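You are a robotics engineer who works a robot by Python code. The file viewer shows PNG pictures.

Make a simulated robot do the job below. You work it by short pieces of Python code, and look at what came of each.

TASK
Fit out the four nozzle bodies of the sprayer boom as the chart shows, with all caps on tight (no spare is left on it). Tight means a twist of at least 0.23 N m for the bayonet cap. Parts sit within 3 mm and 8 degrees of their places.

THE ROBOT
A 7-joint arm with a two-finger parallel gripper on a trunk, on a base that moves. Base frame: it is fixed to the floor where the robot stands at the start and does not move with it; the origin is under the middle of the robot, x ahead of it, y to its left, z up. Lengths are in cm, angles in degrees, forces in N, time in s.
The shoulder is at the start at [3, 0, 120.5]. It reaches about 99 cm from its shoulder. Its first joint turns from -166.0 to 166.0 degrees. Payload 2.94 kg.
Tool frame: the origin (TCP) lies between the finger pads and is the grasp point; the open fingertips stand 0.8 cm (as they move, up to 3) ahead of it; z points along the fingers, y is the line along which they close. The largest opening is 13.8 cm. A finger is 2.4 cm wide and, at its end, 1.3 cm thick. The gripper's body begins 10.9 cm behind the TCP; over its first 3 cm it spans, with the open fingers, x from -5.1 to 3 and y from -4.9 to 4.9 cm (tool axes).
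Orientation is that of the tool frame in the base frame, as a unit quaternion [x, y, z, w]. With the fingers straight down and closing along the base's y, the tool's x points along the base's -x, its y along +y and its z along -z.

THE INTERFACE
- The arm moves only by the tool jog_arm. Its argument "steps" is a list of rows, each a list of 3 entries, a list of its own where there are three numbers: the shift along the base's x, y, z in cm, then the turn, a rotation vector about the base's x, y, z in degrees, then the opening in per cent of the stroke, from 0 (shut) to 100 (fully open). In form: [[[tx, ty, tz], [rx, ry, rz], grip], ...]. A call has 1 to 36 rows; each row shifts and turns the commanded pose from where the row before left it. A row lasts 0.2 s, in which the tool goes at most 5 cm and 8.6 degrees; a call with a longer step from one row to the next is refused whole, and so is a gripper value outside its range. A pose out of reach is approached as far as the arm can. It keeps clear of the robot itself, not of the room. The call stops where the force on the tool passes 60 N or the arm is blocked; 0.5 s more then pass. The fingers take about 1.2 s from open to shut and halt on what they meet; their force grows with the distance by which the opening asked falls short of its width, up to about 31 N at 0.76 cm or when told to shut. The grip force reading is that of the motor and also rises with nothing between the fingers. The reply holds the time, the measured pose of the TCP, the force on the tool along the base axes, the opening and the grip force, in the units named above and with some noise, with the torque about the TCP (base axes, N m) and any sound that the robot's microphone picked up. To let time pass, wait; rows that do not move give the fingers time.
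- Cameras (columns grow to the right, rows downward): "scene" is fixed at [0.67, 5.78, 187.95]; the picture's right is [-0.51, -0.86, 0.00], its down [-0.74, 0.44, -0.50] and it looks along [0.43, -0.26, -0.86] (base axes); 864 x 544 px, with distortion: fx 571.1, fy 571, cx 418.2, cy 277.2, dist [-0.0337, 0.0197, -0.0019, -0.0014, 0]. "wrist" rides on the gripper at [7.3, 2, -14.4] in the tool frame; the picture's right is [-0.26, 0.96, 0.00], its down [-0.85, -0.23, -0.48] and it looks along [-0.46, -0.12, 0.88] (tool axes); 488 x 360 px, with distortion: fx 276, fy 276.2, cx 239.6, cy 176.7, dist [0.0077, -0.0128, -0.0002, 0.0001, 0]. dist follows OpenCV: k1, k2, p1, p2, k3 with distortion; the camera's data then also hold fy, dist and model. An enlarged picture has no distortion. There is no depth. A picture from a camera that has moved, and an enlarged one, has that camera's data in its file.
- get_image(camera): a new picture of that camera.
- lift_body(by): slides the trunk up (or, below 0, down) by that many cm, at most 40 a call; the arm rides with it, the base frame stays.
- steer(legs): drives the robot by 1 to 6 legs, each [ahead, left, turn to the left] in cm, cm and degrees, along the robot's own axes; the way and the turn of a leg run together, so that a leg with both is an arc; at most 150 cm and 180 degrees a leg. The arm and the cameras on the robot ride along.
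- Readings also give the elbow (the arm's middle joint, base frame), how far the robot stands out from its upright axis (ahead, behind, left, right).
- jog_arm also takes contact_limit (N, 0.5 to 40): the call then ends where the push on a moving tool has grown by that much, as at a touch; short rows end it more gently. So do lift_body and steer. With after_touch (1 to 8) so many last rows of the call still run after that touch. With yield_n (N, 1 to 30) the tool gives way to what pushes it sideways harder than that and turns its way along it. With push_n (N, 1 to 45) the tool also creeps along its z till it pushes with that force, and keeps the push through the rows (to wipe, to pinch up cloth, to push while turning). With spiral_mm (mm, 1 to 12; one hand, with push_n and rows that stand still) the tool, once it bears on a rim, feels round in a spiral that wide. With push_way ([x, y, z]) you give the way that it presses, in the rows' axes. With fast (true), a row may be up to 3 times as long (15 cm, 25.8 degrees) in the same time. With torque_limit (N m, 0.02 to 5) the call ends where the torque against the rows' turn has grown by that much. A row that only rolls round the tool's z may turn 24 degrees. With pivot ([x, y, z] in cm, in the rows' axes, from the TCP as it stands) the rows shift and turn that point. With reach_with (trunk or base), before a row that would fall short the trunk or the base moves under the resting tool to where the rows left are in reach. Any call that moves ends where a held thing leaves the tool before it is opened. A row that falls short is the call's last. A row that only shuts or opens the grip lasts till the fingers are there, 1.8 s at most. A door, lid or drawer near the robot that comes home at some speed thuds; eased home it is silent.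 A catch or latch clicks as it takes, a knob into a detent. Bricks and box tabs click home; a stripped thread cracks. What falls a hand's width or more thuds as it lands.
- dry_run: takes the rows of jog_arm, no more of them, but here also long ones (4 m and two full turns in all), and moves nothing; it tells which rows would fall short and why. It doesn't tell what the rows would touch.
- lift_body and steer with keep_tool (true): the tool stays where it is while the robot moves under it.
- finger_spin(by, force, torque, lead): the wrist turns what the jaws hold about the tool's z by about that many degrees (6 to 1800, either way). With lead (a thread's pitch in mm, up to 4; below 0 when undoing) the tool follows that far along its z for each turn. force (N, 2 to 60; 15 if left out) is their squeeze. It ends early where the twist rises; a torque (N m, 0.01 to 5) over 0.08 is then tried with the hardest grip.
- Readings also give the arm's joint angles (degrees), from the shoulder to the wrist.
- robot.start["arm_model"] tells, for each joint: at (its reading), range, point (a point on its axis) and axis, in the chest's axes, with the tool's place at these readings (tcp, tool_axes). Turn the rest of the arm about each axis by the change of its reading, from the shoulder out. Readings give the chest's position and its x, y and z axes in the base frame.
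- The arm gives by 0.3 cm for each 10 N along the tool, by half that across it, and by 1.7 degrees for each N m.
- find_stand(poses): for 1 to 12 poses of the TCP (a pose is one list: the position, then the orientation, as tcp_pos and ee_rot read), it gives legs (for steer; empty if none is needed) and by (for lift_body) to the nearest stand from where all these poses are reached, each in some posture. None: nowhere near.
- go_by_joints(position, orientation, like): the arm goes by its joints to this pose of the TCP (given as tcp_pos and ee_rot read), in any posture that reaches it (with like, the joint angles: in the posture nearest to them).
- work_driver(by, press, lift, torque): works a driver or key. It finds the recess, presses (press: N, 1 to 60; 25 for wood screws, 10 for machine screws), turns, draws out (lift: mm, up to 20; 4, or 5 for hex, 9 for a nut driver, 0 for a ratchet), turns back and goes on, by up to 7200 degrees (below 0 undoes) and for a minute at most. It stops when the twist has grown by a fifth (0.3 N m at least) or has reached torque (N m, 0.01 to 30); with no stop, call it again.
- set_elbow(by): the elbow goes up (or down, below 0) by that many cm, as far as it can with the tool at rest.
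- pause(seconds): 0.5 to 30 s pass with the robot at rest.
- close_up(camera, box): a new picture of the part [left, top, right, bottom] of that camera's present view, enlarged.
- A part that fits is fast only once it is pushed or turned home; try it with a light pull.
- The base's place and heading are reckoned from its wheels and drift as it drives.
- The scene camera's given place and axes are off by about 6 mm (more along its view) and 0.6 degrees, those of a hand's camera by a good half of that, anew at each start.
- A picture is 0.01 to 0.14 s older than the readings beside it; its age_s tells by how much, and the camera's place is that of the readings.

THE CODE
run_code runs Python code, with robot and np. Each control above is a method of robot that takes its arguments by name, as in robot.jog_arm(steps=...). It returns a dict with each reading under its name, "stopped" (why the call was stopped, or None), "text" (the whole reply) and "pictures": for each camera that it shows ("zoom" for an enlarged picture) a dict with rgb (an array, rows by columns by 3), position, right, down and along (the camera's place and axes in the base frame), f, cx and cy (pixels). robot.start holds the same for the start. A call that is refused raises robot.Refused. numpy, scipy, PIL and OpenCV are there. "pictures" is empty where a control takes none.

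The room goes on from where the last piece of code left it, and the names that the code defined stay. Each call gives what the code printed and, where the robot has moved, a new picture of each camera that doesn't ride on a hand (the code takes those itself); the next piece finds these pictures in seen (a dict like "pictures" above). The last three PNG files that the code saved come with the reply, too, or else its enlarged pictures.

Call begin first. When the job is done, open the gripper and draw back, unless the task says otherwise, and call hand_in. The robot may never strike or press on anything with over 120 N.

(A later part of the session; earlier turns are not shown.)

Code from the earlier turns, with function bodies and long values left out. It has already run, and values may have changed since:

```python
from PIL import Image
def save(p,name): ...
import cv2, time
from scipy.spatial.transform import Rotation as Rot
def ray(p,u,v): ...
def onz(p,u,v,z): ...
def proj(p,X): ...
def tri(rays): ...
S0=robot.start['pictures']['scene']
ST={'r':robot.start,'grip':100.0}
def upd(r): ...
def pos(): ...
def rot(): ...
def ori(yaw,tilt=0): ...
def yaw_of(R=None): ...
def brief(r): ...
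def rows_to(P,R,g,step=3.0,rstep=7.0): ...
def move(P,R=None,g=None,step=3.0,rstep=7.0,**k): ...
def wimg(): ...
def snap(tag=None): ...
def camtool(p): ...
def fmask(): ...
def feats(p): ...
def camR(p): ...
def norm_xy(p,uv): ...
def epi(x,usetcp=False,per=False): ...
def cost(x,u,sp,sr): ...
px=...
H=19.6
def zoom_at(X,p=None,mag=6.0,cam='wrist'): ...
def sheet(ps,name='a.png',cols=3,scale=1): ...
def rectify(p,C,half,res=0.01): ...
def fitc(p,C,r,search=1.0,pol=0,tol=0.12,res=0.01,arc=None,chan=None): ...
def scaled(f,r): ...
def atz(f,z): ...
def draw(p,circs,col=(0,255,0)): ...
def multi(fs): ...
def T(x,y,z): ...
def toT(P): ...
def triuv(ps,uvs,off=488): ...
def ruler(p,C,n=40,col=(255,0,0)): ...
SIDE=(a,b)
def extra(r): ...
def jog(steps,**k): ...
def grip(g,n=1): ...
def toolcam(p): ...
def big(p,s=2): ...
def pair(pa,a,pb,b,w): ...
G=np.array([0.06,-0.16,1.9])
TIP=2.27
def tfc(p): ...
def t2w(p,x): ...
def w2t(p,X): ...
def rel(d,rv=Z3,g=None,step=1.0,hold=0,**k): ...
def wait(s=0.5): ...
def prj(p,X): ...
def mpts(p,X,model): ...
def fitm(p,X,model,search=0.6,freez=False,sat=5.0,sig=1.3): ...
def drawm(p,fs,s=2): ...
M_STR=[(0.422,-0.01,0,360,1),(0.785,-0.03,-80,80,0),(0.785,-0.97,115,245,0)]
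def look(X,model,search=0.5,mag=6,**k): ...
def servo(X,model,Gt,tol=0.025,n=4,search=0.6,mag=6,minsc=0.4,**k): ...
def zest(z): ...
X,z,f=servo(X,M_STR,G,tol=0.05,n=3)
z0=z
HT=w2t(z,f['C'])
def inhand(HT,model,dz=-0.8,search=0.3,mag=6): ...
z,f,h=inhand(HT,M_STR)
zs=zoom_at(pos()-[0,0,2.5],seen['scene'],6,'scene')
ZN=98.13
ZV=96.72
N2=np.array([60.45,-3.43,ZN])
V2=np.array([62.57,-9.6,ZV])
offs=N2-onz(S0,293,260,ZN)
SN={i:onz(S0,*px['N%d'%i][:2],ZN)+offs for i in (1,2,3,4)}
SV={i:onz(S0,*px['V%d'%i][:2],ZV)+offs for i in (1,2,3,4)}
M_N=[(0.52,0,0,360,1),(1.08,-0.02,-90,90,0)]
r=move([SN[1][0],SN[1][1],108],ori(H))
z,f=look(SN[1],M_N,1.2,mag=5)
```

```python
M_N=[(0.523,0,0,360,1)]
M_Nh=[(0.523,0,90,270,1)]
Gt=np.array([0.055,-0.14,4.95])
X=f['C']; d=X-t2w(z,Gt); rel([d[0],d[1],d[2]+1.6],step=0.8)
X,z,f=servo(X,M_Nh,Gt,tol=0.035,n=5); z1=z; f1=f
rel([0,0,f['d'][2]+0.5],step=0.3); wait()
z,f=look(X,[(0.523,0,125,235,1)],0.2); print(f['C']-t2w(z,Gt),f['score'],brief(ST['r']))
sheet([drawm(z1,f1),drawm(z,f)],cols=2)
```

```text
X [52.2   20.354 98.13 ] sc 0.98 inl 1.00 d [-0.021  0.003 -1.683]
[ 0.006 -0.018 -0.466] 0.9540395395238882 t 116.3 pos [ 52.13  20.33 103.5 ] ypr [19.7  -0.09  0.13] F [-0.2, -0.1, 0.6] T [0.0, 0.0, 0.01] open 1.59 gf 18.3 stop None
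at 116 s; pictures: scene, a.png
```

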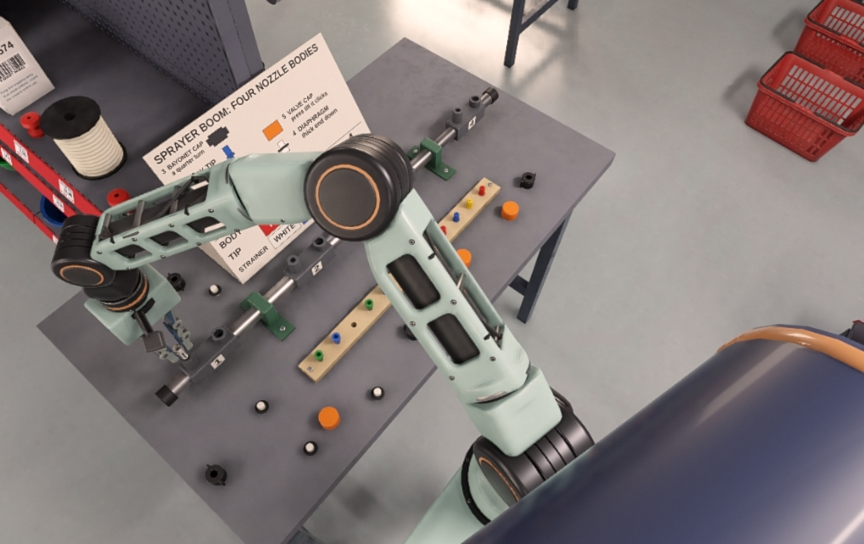

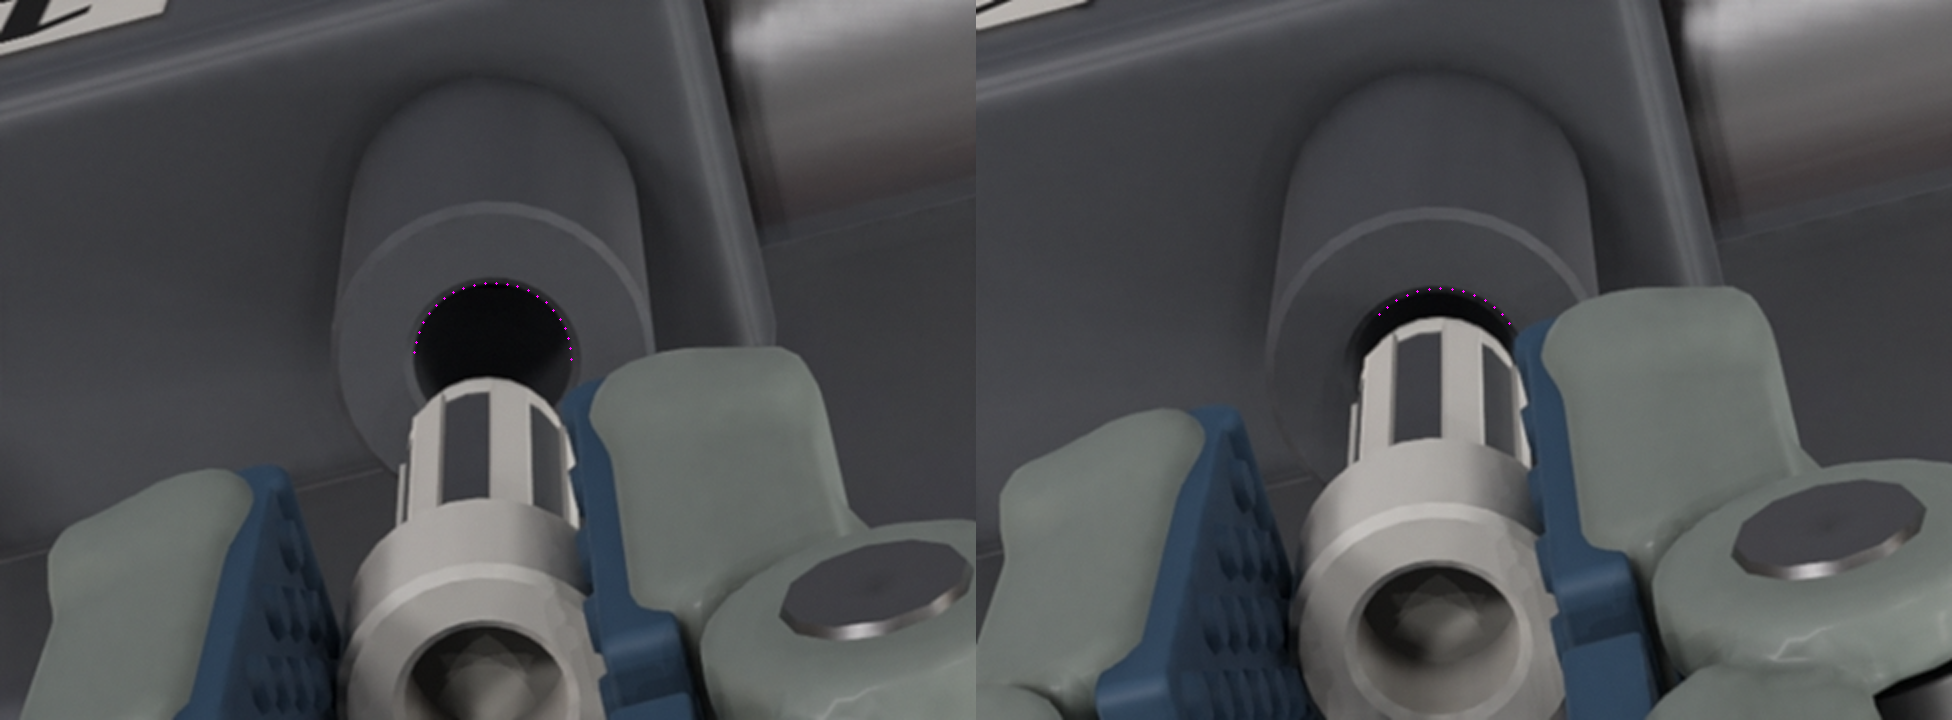

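```python
r=rel([0,0,-3.4],step=0.1,contact_limit=4); print(brief(r))
r=wait(0.6); print(r['mean force'])
z,f,h=inhand(HT,M_STR); print(h,f['C'],f['score'])
sheet([drawm(z,f)],cols=1)
```

```text
NOTE: ["stopped in row 34: the force on the tool changed by as much as was asked; the commanded pose now lies on the row's line, as far along as the tool got"]
t 124.0 pos [ 52.16  20.39 100.24] ypr [19.7  -0.21  0.15] F [1.0, -0.3, -0.1] T [-0.01, 0.0, 0.02] open 1.59 gf 18.5 stop stopped in row 34: the force on the tool changed by as much as was asked; the commanded pose now lies on the row's line, as far along as the tool got
[0.72, -0.07, -0.15]
[ 0.048 -0.144  1.349] [52.284 20.228 99.031] 0.66648630089238
at 125 s; pictures: scene, a.png
```

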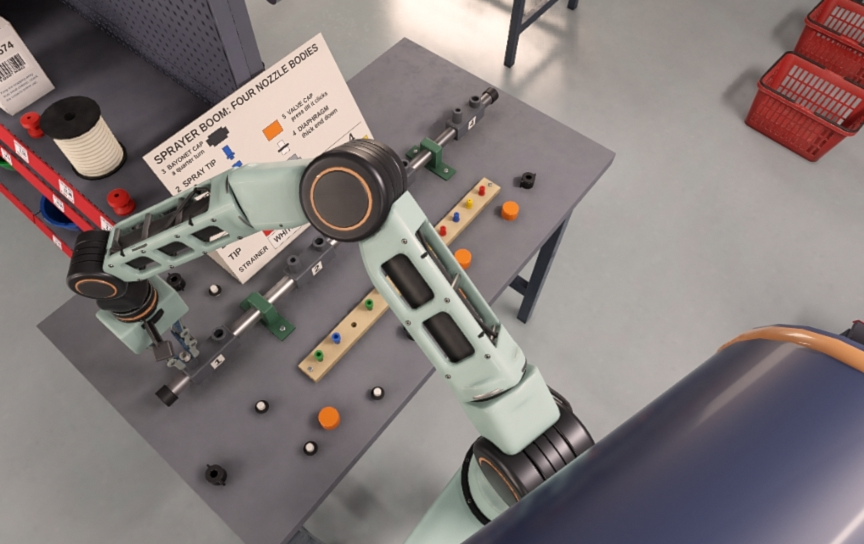

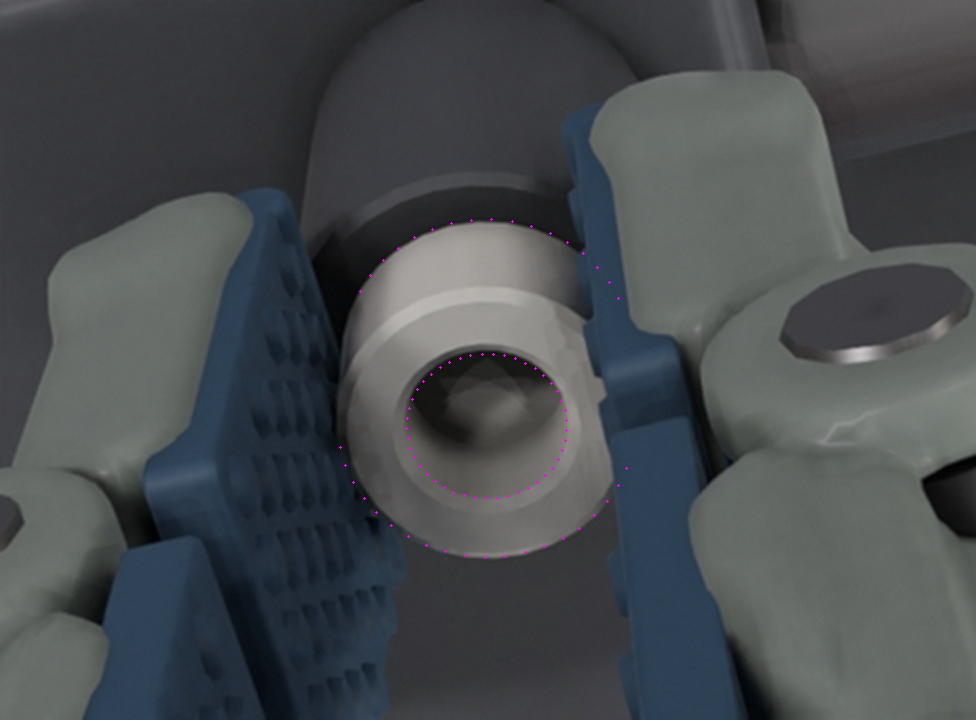

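```python
r=grip(24); wait(); z,f=look([52.25,20.3,99.05],M_STR,0.4); za=z; fa=f; print(f['C'],f['off'],f['score'])
fo=fitm(z,[f['C'][0],f['C'][1],f['C'][2]-0.97],[(1.09,-0.04,110,250,0)],0.2); print(fo['C'],fo['off'])
rel([0,0,5],step=1.0); wait(); z,f=look([52.25,20.3,99.05],M_STR,0.4); print(f['C'],f['off'],f['score'])
sheet([drawm(za,[fa,fo]),drawm(z,f)],cols=2)
```

```text
[52.164 20.218 99.05 ] [(np.float64(0.005), 0.68), (np.float64(0.001), 1.0), (np.float64(-0.009), 1.0)] 0.8378209603888456
[52.291 20.225 98.08 ] [(np.float64(-0.001), 0.77)]
[52.239 20.274 99.05 ] [(np.float64(0.003), 0.84), (np.float64(0.007), 1.0), (np.float64(-0.0), 1.0)] 0.9043676116156979
at 128 s; pictures: scene, a.png
```

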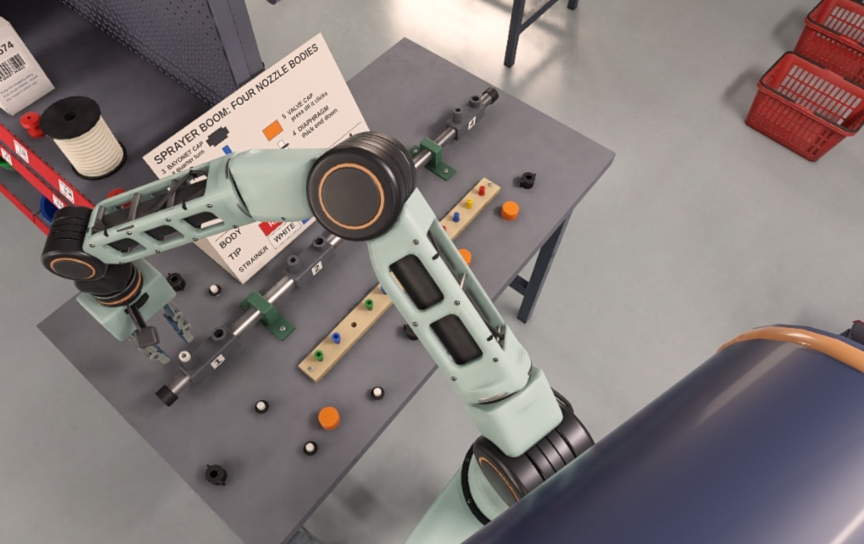

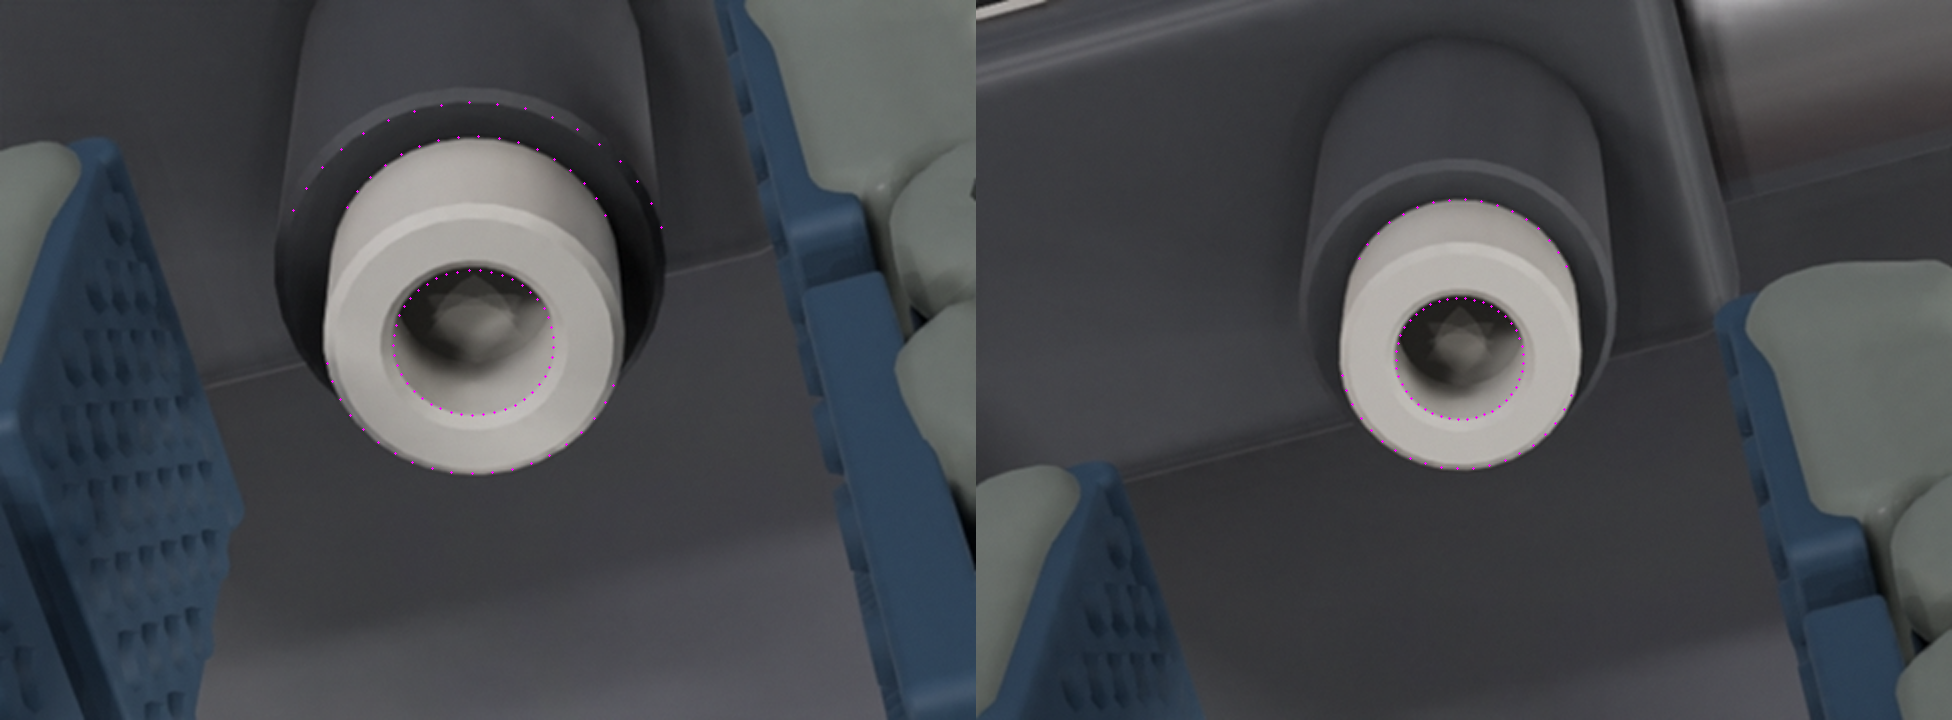

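```python
SAFE=108.0; OFF=np.zeros(3); LOG=[]
SN[1]=np.array([52.22,20.3,ZN]); SN[2]=N2.copy()
for i in (3,4): SN[i]=SN[2]+(SN[2]-SN[1])*(i-2)
for i in SN: SV[i]=SN[i]+(V2-N2)
print({i:toT(SN[i]) for i in SN})
class Halt(Exception): pass
def travel(X,z,R=None,g=None):
    R=ori(H) if R is None else R
    if pos()[2]<SAFE-0.5: 
        r=rel([0,0,SAFE-pos()[2]],step=2.0)
    r=move([X[0],X[1],max(z,SAFE)],R,g=g)
    if r['stopped'] or np.linalg.norm(pos()[:2]-X[:2])>0.6: raise Halt('travel '+brief(r))
    if z<SAFE: r=move([X[0],X[1],z],R,step=2.0)
    if r['stopped'] or abs(pos()[2]-z)>0.6: raise Halt('descend '+brief(r))
    return r
def pick(X,model,depth,gopen,gclose,width,lift=4.5,search=1.0,R=None,mag=6,tol=0.05,hmodel=None):
    global OFF
    X0=np.array(X,float); X=X0+OFF; LOG.clear()
    travel(X,X[2]+TIP+1.2,R,g=gopen)
    X,z,f=servo(X,model,G,tol=0.06,n=3,search=search,mag=mag)
    LOG.append(drawm(z,f,1))
    if X is None: raise Halt('no fit')
    r=rel([0,0,(X[2]-depth+TIP)-zest(z)],step=0.5,contact_limit=6)
    if r['stopped']: raise Halt('met something '+brief(r))
    X,z,f=servo(X,model,G,tol=tol,n=3,search=0.3,mag=mag); LOG.append(drawm(z,f,1))
    if X is None: raise Halt('no fit')
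    h0=w2t(z,X); h0[2]=zest(z)-X[2]
    grip((width+0.5)/13.8*100); grip(gclose); r=wait(); print('  gripped',brief(r))
    if abs(r['opening']-width)>0.25: raise Halt('width')
    rel([0,0,1.0],step=0.25); r=rel([0,0,lift-1.0],step=0.7); wait()
    z,f,h=inhand(h0,hmodel or model,mag=mag); LOG.append(drawm(z,f,1)); print('  before',h0,'in hand',h,'sc %.2f'%f['score'],'open',r['opening'])
    return h
def align(X,Gt,m_full,m_half,h1=4.0,h2=1.6,search=1.2,R=None,tol=0.035,mag=6):
    X=np.array(X,float)
    travel(X,X[2]+Gt[2]+h1,R); wait()
    z,f=look(X,m_full,search,mag=min(mag,5)); LOG.append(drawm(z,f,1)); print('  first',f['C'],f['C']-X,'sc %.2f'%f['score'],f['off'])
    if f['score']<0.5: raise Halt('no socket')
    X=f['C']; d=X-t2w(z,Gt); rel([d[0],d[1],d[2]+h2],step=0.8)
    X,z,f=servo(X,m_half,Gt,tol=tol,n=6,search=0.3,mag=mag); LOG.append(drawm(z,f,1))
    if X is None: raise Halt('no fit')
    return X,z,f
def put_strainer(i,h):
    Gt=h+[0,0,3.6]
    X,z,f=align(SN[i]+OFF,Gt,M_N,M_Nh)
    rel([0,0,f['d'][2]+0.5],step=0.3)
    r=rel([0,0,-3.5],step=0.1,contact_limit=4); top=pos()[2]-h[2]; print('  top at',round(top,2),brief(r))
    z,f,h2=inhand(h,M_STR); LOG.append(drawm(z,f,1)); print('  in hand now',h2)
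    if top>99.3: raise Halt('not seated')
    grip(24); rel([0,0,3],step=1.0); wait(); z,f=look([X[0],X[1],99.05],M_STR,0.4); LOG.append(drawm(z,f,1)); print('  placed',f['C'],f['score'])
    return X
ZS=92.38
h=pick([45.21,-3.64,ZS],M_STR,0.8,24,7,1.6)
put_strainer(2,h)
sheet(LOG,cols=4)
```

```text
{1: array([56.004,  1.606, 98.13 ]), 2: array([ 55.797, -23.509,  98.13 ]), 3: array([ 55.59 , -48.625,  98.13 ]), 4: array([ 55.383, -73.741,  98.13 ])}
  X [45.194 -3.735 92.38 ] sc 0.85 inl 0.83 d [ 0.078 -0.124 -1.756]
  X [45.243 -3.597 92.38 ] sc 0.86 inl 0.79 d [-0.03   0.055 -1.803]
  X [45.241 -3.698 92.38 ] sc 0.86 inl 0.74 d [ 0.082  0.018 -1.976]
  X [45.231 -3.683 92.38 ] sc 0.80 inl 0.75 d [0.047 0.048 0.395]
  X [45.265 -3.568 92.38 ] sc 0.78 inl 0.75 d [ 0.008 -0.044  0.369]
  gripped t 140.0 pos [45.28 -3.56 93.82] ypr [19.7   0.32 -0.17] F [-0.5, 0.1, 0.1] T [-0.02, -0.01, 0.04] open 1.60 gf 18.1 stop None
  before [ 0.068 -0.204  1.494] in hand [ 0.084 -0.163  1.494] sc 0.69 open 1.6
  first [60.365 -3.38  98.13 ] [-0.085  0.05   0.   ] sc 0.98 [(np.float64(0.004), 1.0)]
  X [60.383 -3.451 98.13 ] sc 0.98 inl 1.00 d [-0.061 -0.02  -1.415]
  X [60.382 -3.444 98.13 ] sc 0.99 inl 1.00 d [-0.062 -0.023 -1.415]
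  X [60.356 -3.365 98.13 ] sc 0.98 inl 1.00 d [ 0.066  0.006 -1.393]
  X [60.429 -3.295 98.13 ] sc 0.99 inl 1.00 d [ 0.009  0.063 -1.467]
  X [60.368 -3.48  98.13 ] sc 0.99 inl 1.00 d [-0.101 -0.023 -1.284]
  X [60.342 -3.456 98.13 ] sc 0.98 inl 1.00 d [ 0.11  -0.011 -1.329]
  NOTE: ["stopped in row 24: the force on the tool changed by as much as was asked; the commanded pose now lies on the row's line, as far along as the tool got"]
  top at 100.2 t 159.6 pos [ 60.28  -3.21 101.69] ypr [19.34 -0.34  0.06] F [1.5, -1.3, -0.1] T [-0.03, -0.02, 0.02] open 1.60 gf 18.0 stop stopped in row 24: the force on the tool changed by as much as was asked; the commanded pose now lies on the row's line, as far along as the tool got
  in hand now [ 0.104 -0.168  1.494]
Traceback (most recent call last):
  File "code33", line 53, in <module>
    put_strainer(2,h)
    ~~~~~~~~~~~~^^^^^
  File "code33", line 48, in put_strainer
    if top>99.3: raise Halt('not seated')
                 ^^^^^^^^^^^^^^^^^^^^^^^^
Halt: not seated
at 160 s; pictures: scene, 331_zoom.png, 335_zoom.png, 339_zoom.png
```

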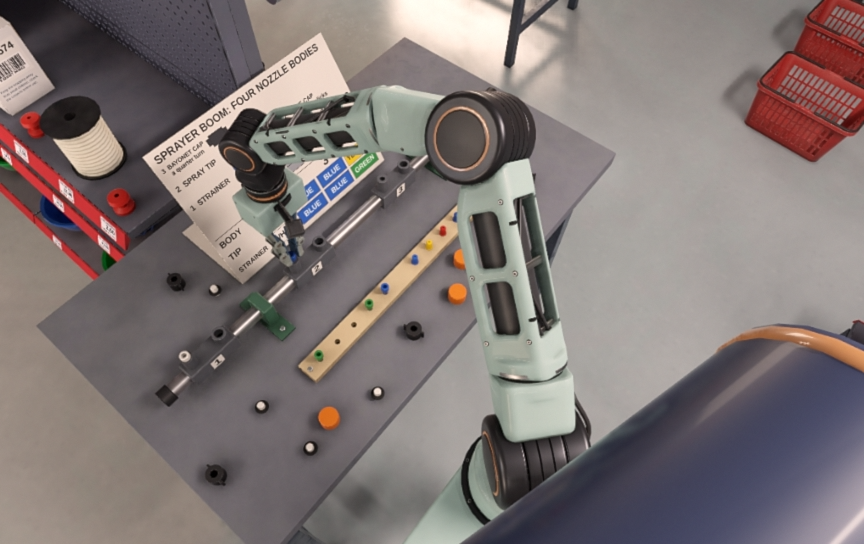

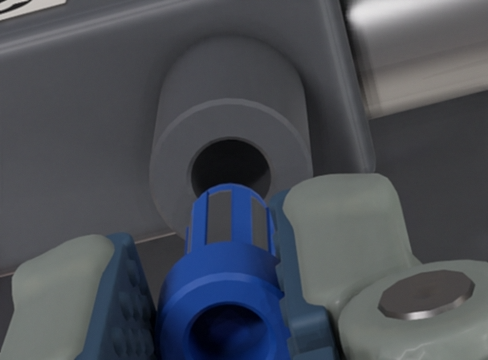

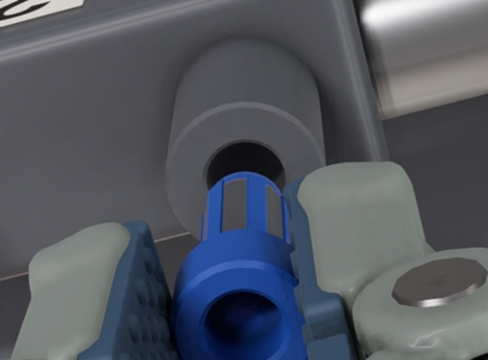

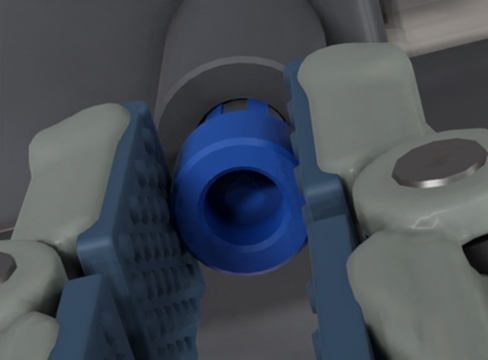

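```python
r=wait(0.8); Fm=np.array(r['mean force']); print(Fm)
rel([Fm[0]*0.03,Fm[1]*0.03,0]); r=wait(0.8); print(r['mean force'])
r=rel([0,0,-1.6],step=0.1,contact_limit=5); print(brief(r), pos()[2]-h[2])
r=wait(0.8); print(r['mean force'])
z,f,h2=inhand(h,M_STR); print(h2,f['C']); sheet([drawm(z,f)],cols=1)
```

```text
[ 1.9  -0.83 -1.31]
[0.47, -0.58, -0.16]
  NOTE: ["stopped in row 7: the force on the tool changed by as much as was asked; the commanded pose now lies on the row's line, as far along as the tool got"]
t 163.8 pos [ 60.48  -3.33 101.47] ypr [19.34 -0.34  0.06] F [1.0, 0.2, 0.2] T [-0.02, -0.02, 0.0] open 1.60 gf 18.0 stop stopped in row 7: the force on the tool changed by as much as was asked; the commanded pose now lies on the row's line, as far along as the tool got 99.97557316453243
[2.44, 0.7, -1.45]
[ 0.104 -0.168  1.494] [60.217 -3.393 99.884]
at 165 s; pictures: scene, a.png
```

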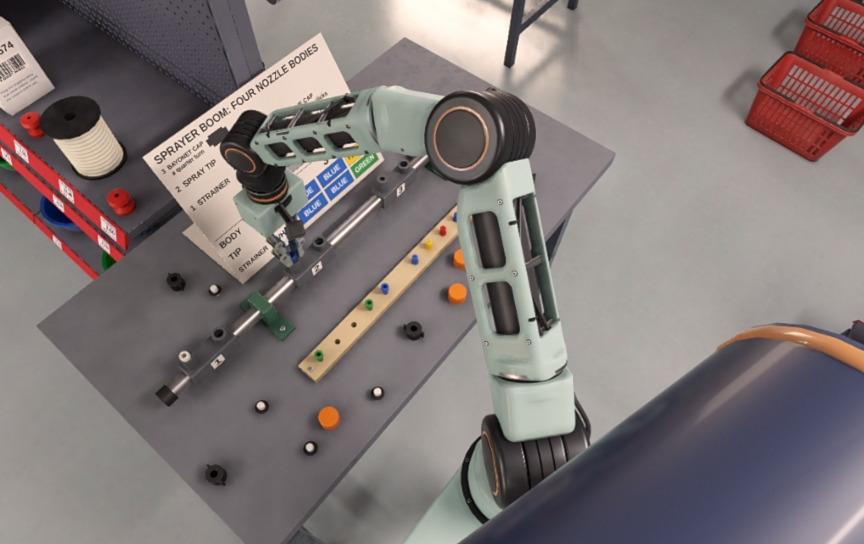

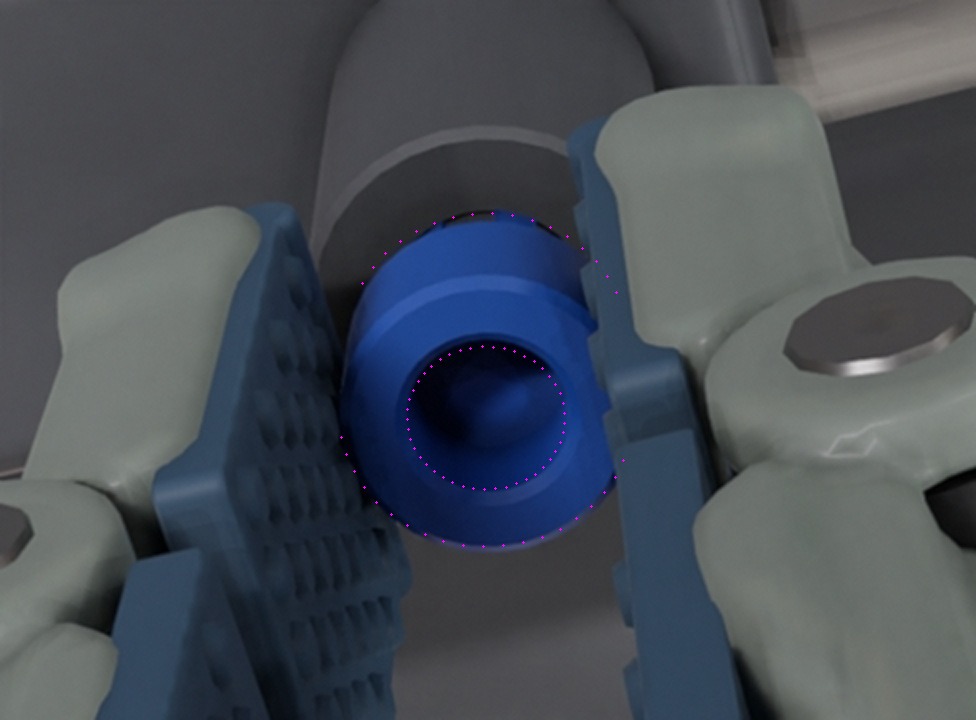

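```python
grip(24); r=wait(1.0); print(r['mean force'])
def seatcheck(X,zt=99.05):
    z,f=look([X[0],X[1],zt],M_STR,0.6); f2=fitm(z,f['C'],M_STR,0.1,freez=True)
    fo=fitm(z,[f['C'][0],f['C'][1],ZN],[(1.04,0,110,250,0),(1.10,-0.07,110,250,0)],0.5)
    v=(f['C']-z['position'])[:2]; tn=np.linalg.norm(v)/(z['position'][2]-zt); v/=np.linalg.norm(v)
    print('  strainer',f['C'],'free z',f2['C'][2].round(2),'socket',fo['C'],'gap est %.2f'%((f['C']-fo['C'])[:2]@v/tn)); return drawm(z,[f,fo],1)
a=seatcheck(SN[2]); rel([0,0,3]); wait(); b=seatcheck(SN[2]); sheet([a,b],cols=2,scale=2)
```

```text
[0.23, 0.0, 0.37]
  strainer [60.415 -3.314 99.05 ] free z 99.03 socket [60.413 -3.352 98.13 ] gap est 0.01
  strainer [60.415 -3.337 99.05 ] free z 99.04 socket [60.422 -3.374 98.13 ] gap est -0.01
at 168 s; pictures: scene, a.png
```

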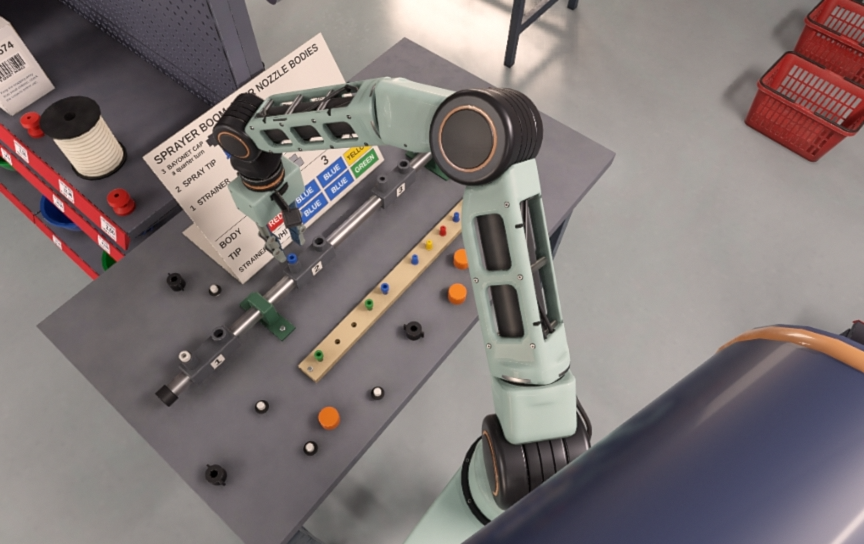

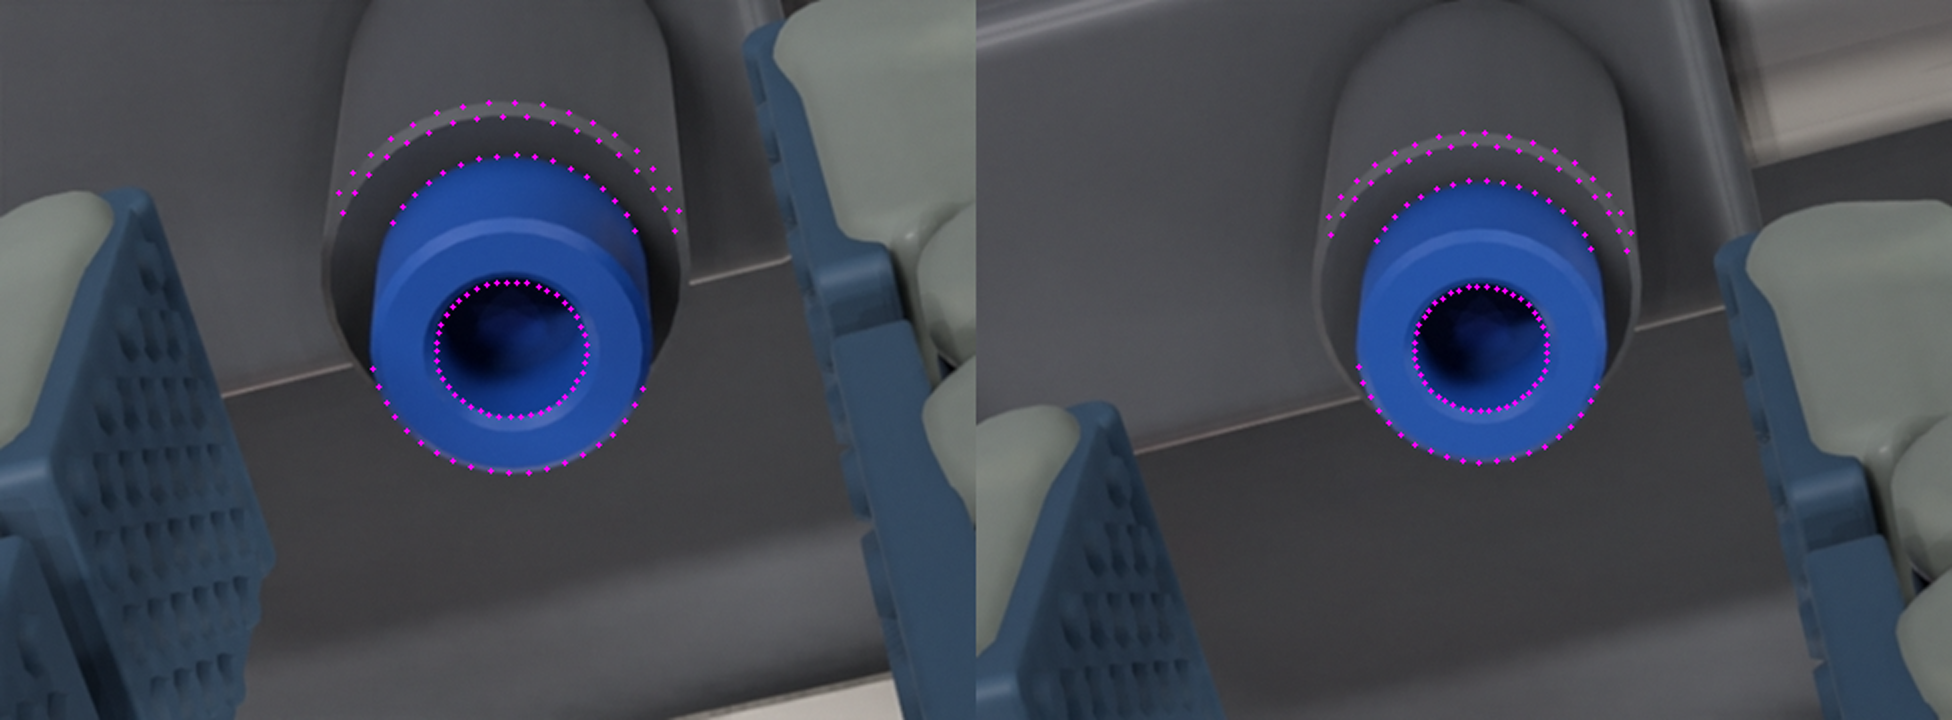

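```python
def meas(X,model,Gt,search=0.3,mag=6,minsc=0.4,tag='',**k):
    wait(); z,f=look(X,model,search,mag,**k)
    if f['score']<minsc or f['inl']<0.3:
        LOG.append(drawm(z,f,1)); raise Halt('poor fit %.2f %.2f %s'%(f['score'],f['inl'],f['off']))
    d=f['C']-t2w(z,Gt); dz=zest(z)-tfc(z)[0][2]
    v=f['C']-z['position']; d[:2]+=v[:2]/(-v[2])*dz; d[2]-=dz
    f['d']=d; print('  ',tag,'X',f['C'],'sc %.2f'%f['score'],'d',d)
    return f['C'],z,f
def stage(X,Gt,hs,models,search,tol,mag=6,tries=4,hop=0.8):
    """come down over X so that tool point Gt ends hs[-1] above it"""
    for k,(h,m) in enumerate(zip(hs,models)):
        if k:
            r=rel([d[0],d[1],d[2]+h],step=0.5,contact_limit=6)
            if r['stopped']: raise Halt('met something '+brief(r))
        X,z,f=meas(X,m,Gt,search if k==0 else 0.3,min(mag,5) if k==0 else mag,tag='h%.1f'%h); d=f['d']
        if k==0: LOG.append(drawm(z,f,1))
    for t in range(tries):
        if np.hypot(*d[:2])<tol: break
        rel([0.8*d[0],0.8*d[1],hop],step=0.4); rel([0,0,-hop+np.clip(d[2]+hs[-1],-0.2,0.2)*0.5],step=0.4)
        X,z,f=meas(X,models[-1],Gt,0.3,mag,tag='again'); d=f['d']
    LOG.append(drawm(z,f,1))
    return X,z,f
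def pick(X,model,depth,gopen,gclose,width,lift=4.5,search=1.0,R=None,mag=6,tol=0.07,hmodel=None):
    X=np.array(X,float)+OFF; LOG.clear()
    travel(X,X[2]+TIP+2.0,R,g=gopen)
    Gp=np.r_[G[:2],TIP]
    X,z,f=stage(X,Gp,[2.0,0.6,-depth],[model]*3,search,tol,mag)
    h0=w2t(z,t2w(z,Gp)+f['d'])
    grip((width+0.5)/13.8*100); grip(gclose); r=wait(); print('  gripped',brief(r))
    if abs(r['opening']-width)>0.25: raise Halt('width')
    rel([0,0,1.0],step=0.25); r=rel([0,0,lift-1.0],step=0.7); wait()
    z,f,h=inhand(h0,hmodel or model,mag=mag); LOG.append(drawm(z,f,1)); print('  before',h0,'in hand',h,'sc %.2f'%f['score'],'open',r['opening'])
    return h
def put_strainer(i,h):
    Gt=h+[0,0,3.6]; X=SN[i]+OFF
    travel(X,X[2]+Gt[2]+4.0)
    X,z,f=stage(X,Gt,[4,2.4,1.2],[M_N,M_Nh,[(0.523,0,105,255,1)]],1.3,0.05)
    d=f['d']; rel([0.5*d[0],0.5*d[1],d[2]+0.4],step=0.3)
    r=rel([0,0,-3.3],step=0.1,contact_limit=4); top=pos()[2]-h[2]; print('  top at',round(top,2),brief(r))
    z,f,h2=inhand(h,M_STR); LOG.append(drawm(z,f,1)); print('  in hand now',h2)
    if top>100.4: raise Halt('not in')
    grip(24); wait(); rel([0,0,3],step=1.0); wait(); LOG.append(seatcheck(X))
    return X
SN[2]=np.array([60.4,-3.39,ZN])
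try:
    h=pick([49.6,-16.35,ZS],M_STR,0.8,24,7,1.6)
    X=put_strainer(3,h); print(toT(X))
finally: sheet(LOG,cols=4)
```

```text
h2.0 X [ 49.487 -16.435  92.38 ] sc 0.88 d [-0.06   0.181 -2.034]
   h0.6 X [ 49.618 -16.332  92.38 ] sc 0.84 d [-0.056 -0.025 -0.698]
   h-0.8 X [ 49.616 -16.524  92.38 ] sc 0.79 d [ 0.092 -0.016  0.715]
   again X [ 49.619 -16.432  92.38 ] sc 0.81 d [0.022 0.044 0.836]
  gripped t 179.8 pos [ 49.57 -16.18  93.82] ypr [19.23  0.45 -0.08] F [0.0, 0.4, -0.7] T [0.0, -0.01, 0.0] open 1.60 gf 18.1 stop None
  before [ 0.03  -0.125  1.433] in hand [ 0.034 -0.154  1.433] sc 0.73 open 1.6
   h4.0 X [ 68.545 -27.026  98.13 ] sc 0.99 d [-0.184  0.201 -4.103]
   h2.4 X [ 68.514 -27.195  98.13 ] sc 1.00 d [ 0.059  0.024 -2.389]
   h1.2 X [ 68.525 -27.07   98.13 ] sc 1.00 d [-0.003 -0.126 -1.278]
   again X [ 68.541 -26.973  98.13 ] sc 1.00 d [ 0.024 -0.033 -1.29 ]
  top at 99.0 t 200.8 pos [ 68.6  -26.9  100.43] ypr [19.58  0.09 -0.13] F [0.8, 0.9, 2.6] T [0.04, 0.04, 0.0] open 1.60 gf 17.8 stop None
  in hand now [ 0.03  -0.157  1.433]
  strainer [ 68.517 -27.107  99.05 ] free z 99.06 socket [ 68.545 -27.071  98.13 ] gap est -0.07
[ 55.522 -48.402  98.13 ]
at 204 s; pictures: scene, a.png
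```

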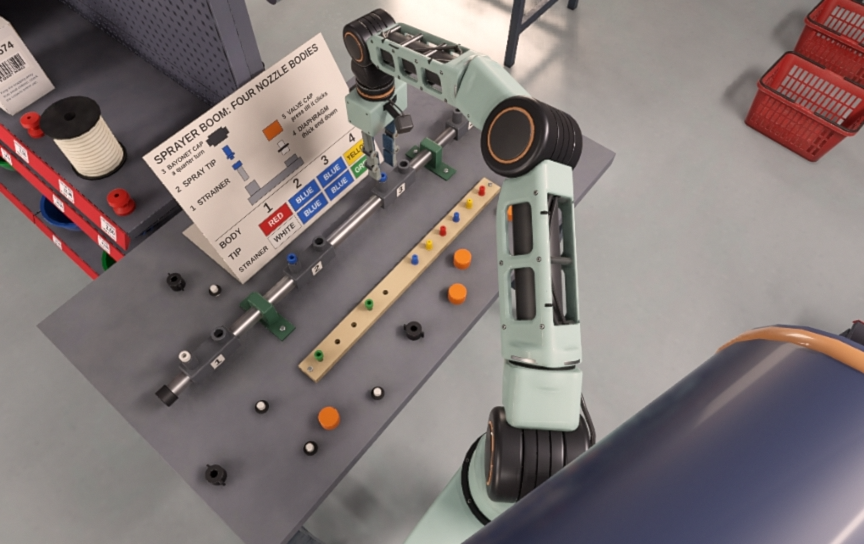

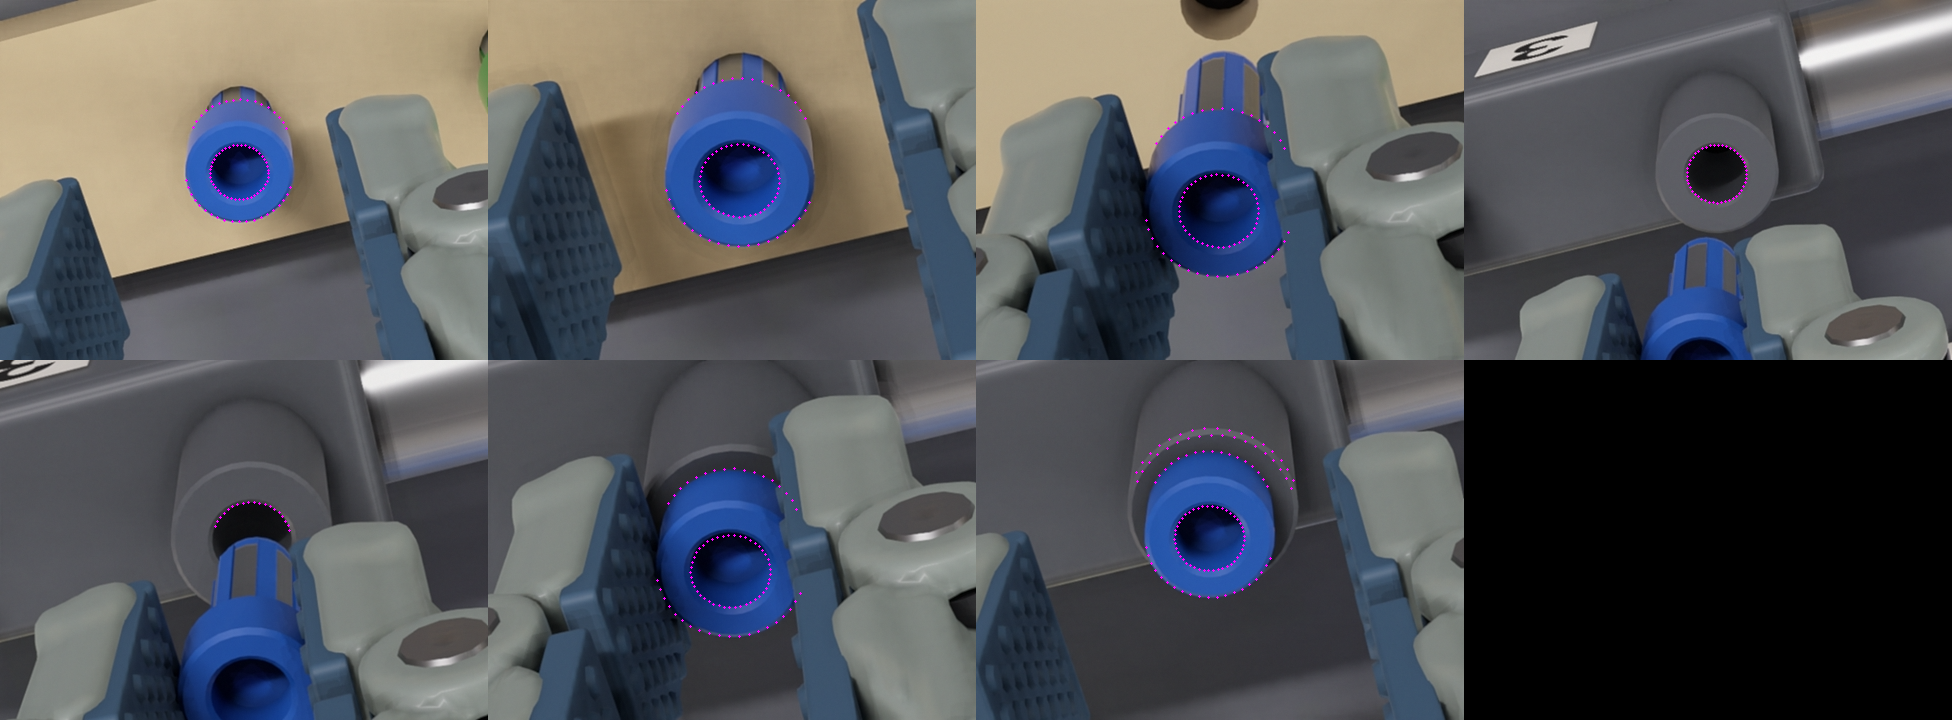

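```python
SN[3]=np.array([68.54,-27.07,ZN]); SN[4]=SN[3]+(SN[3]-SN[1])/2
for i in SN: SV[i]=SN[i]+(V2-N2)
def base():
    b=ST['r']['robot x, y, heading']; return toT([b[0],b[1],0])[:2],b[2]
def stance(yt,xt=-0.8):
    b,hd=base()
    travel(T(b[0]+42,b[1]-5,0),110)
    d=Rot.from_euler('z',H-hd,degrees=True).apply([xt-b[0],yt-b[1],0])
    r=upd(robot.steer(legs=[[float(d[0]),float(d[1]),0.0]])); print('  base',base(),extra(r),brief(r))
    wait(1.0)
stance(-48)
try:
    h=pick([48.12,-12.1,ZS],M_STR,0.8,24,7,1.6,search=1.5)
    X=put_strainer(4,h); print(toT(X),X-SN[4])
finally: sheet(LOG,cols=4)
```

```text
base (array([ -1.243, -47.58 ]), 19.5) [] t 210.8 pos [ 56.45 -35.52 110.01] ypr [19.7   0.06  0.34] F [-0.9, -0.5, -0.4] T [-0.01, -0.01, 0.0] open 3.28 gf 0.1 stop None
   h2.0 X [ 47.919 -11.498  92.38 ] sc 0.85 d [ 0.012  0.678 -2.233]
   h0.6 X [ 47.92  -11.602  92.38 ] sc 0.76 d [ 0.017  0.019 -0.524]
   h-0.8 X [ 48.033 -11.659  92.38 ] sc 0.75 d [ 0.066 -0.044  0.812]
   again X [ 48.159 -11.48   92.38 ] sc 0.71 d [-0.037 -0.103  0.84 ]
   again X [ 47.994 -11.604  92.38 ] sc 0.74 d [-0.13   0.04   0.758]
   again X [ 47.824 -11.611  92.38 ] sc 0.75 d [-0.075 -0.011  0.884]
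   again X [ 48.038 -11.599  92.38 ] sc 0.76 d [0.027 0.02  0.841]
  gripped t 230.3 pos [ 47.82 -11.51  93.78] ypr [19.58  0.13  0.09] F [-0.1, 0.3, -0.1] T [-0.01, 0.02, 0.01] open 1.62 gf 18.4 stop None
  before [ 0.028 -0.15   1.429] in hand [ 0.032 -0.144  1.429] sc 0.67 open 1.62
   h4.0 X [ 76.454 -50.193  98.13 ] sc 0.99 d [-0.364  0.69  -4.1  ]
   h2.4 X [ 76.413 -50.223  98.13 ] sc 1.00 d [ 0.072  0.016 -2.247]
   h1.2 X [ 76.485 -50.268  98.13 ] sc 0.99 d [-0.057  0.056 -1.194]
   again X [ 76.423 -50.222  98.13 ] sc 0.99 d [ 0.028  0.013 -1.286]
  NOTE: ["stopped in row 33: the force on the tool changed by as much as was asked; the commanded pose now lies on the row's line, as far along as the tool got"]
  top at 98.97 t 253.7 pos [ 76.24 -50.25 100.4 ] ypr [19.58  0.19  0.43] F [0.9, 0.3, -0.5] T [0.0, 0.01, 0.02] open 1.62 gf 18.3 stop stopped in row 33: the force on the tool changed by as much as was asked; the commanded pose now lies on the row's line, as far along as the tool got
  in hand now [ 0.029 -0.144  1.429]
  strainer [ 76.457 -50.221  99.05 ] free z 99.0 socket [ 76.491 -50.192  98.13 ] gap est -0.09
[ 55.147 -72.948  98.13 ] [-0.277  0.533  0.   ]
at 256 s; pictures: scene, a.png
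```

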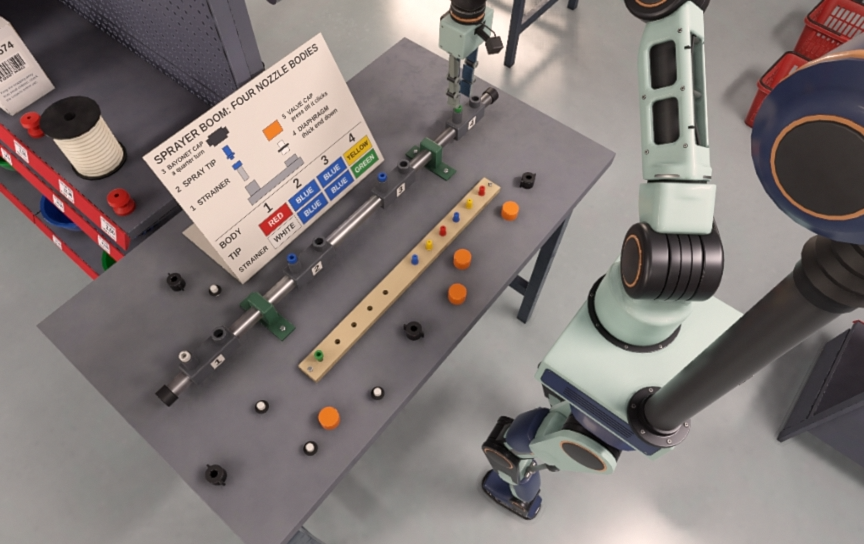

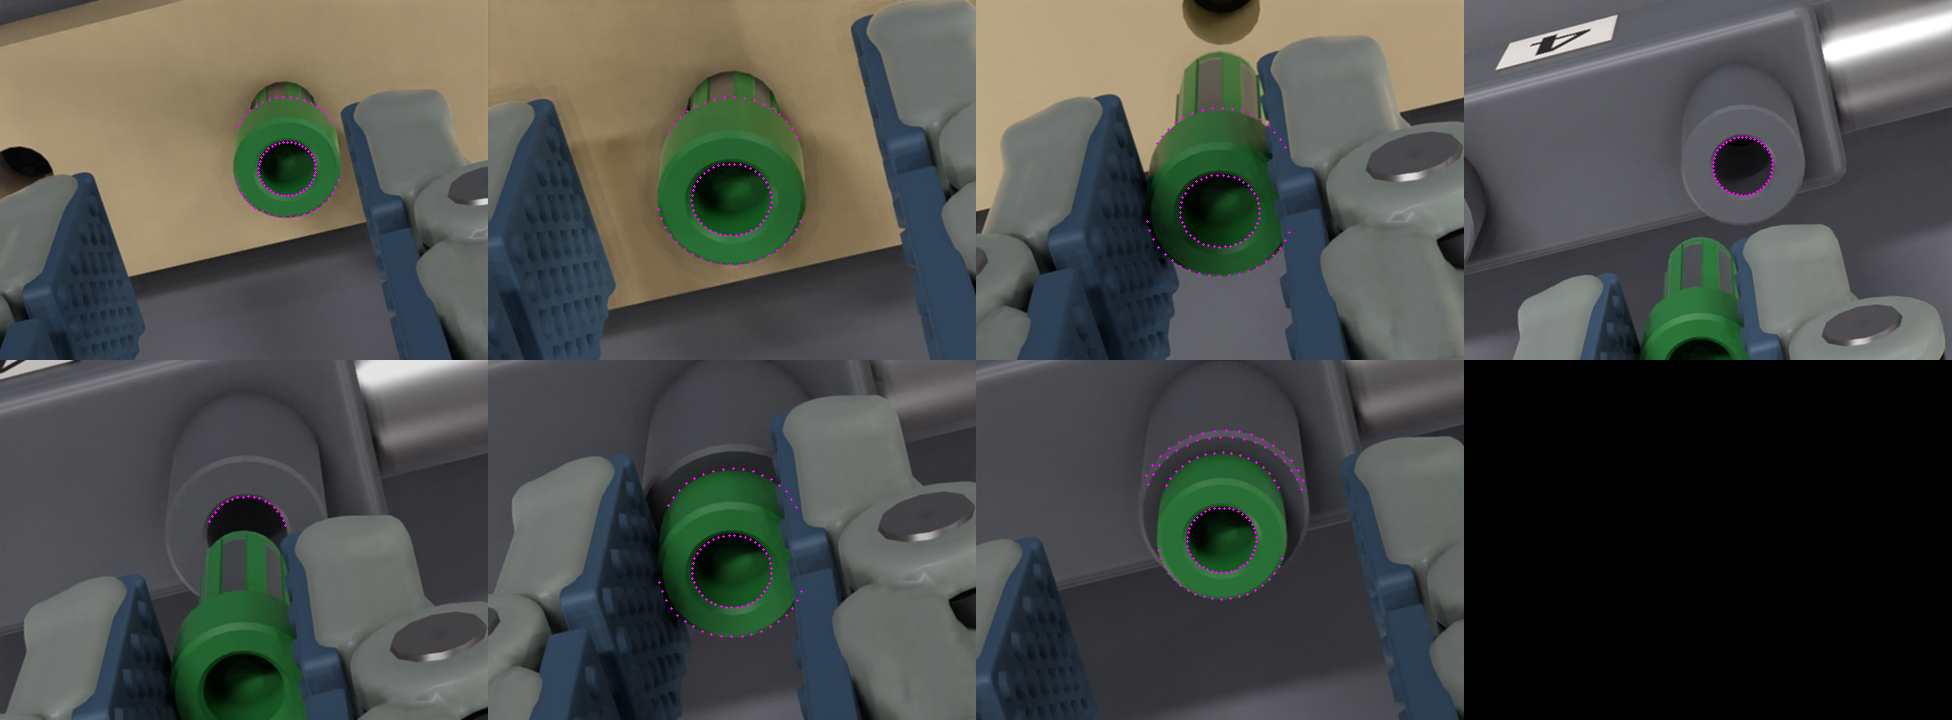

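```python
OFF=np.array([-0.2,0.53,0]); ZT=91.72
u=(SN[3]-SN[1])/np.linalg.norm(SN[3]-SN[1])
TP={k:np.array([52.70,-24.92,ZT])+u*4.5*i for i,k in enumerate(['B1','Y1','R1','B2','Y2','R2'])}
M_TIP=[(0.125,0,0,360,1),(0.57,-0.1,-80,80,0),(0.75,-1.95,110,250,0)]
X=TP['Y2']+OFF
travel(X,ZT+TIP+1.5,g=22); wait()
z,f=look(X,M_TIP,1.0); print(f['C'],f['C']-X,f['score'],f['off'])
f2=fitm(z,f['C'],M_TIP[:1],0.1); print(f2['C'],f2['off'])
fb=fitm(SIDE[1],TP['B1'],M_TIP[:1],0.8); print(fb['C'])
sheet([drawm(z,dict(f,C=f2['C'])),drawm(SIDE[1],dict(fb,model=M_TIP+[(0.75,-1.7,90,270,0),(0.6,-1.7,90,270,0)]))],cols=2)
```

```text
[ 58.331 -41.435  91.72 ] [-0.032 -0.026  0.   ] 0.8932266487827666 [(np.float64(0.007), 0.76), (np.float64(-0.017), 0.53), (np.float64(0.015), 0.2)]
[ 58.34  -41.435  91.72 ] [(np.float64(0.008), 1.0)]
[ 52.735 -25.046  91.72 ]
at 261 s; pictures: scene, a.png
```

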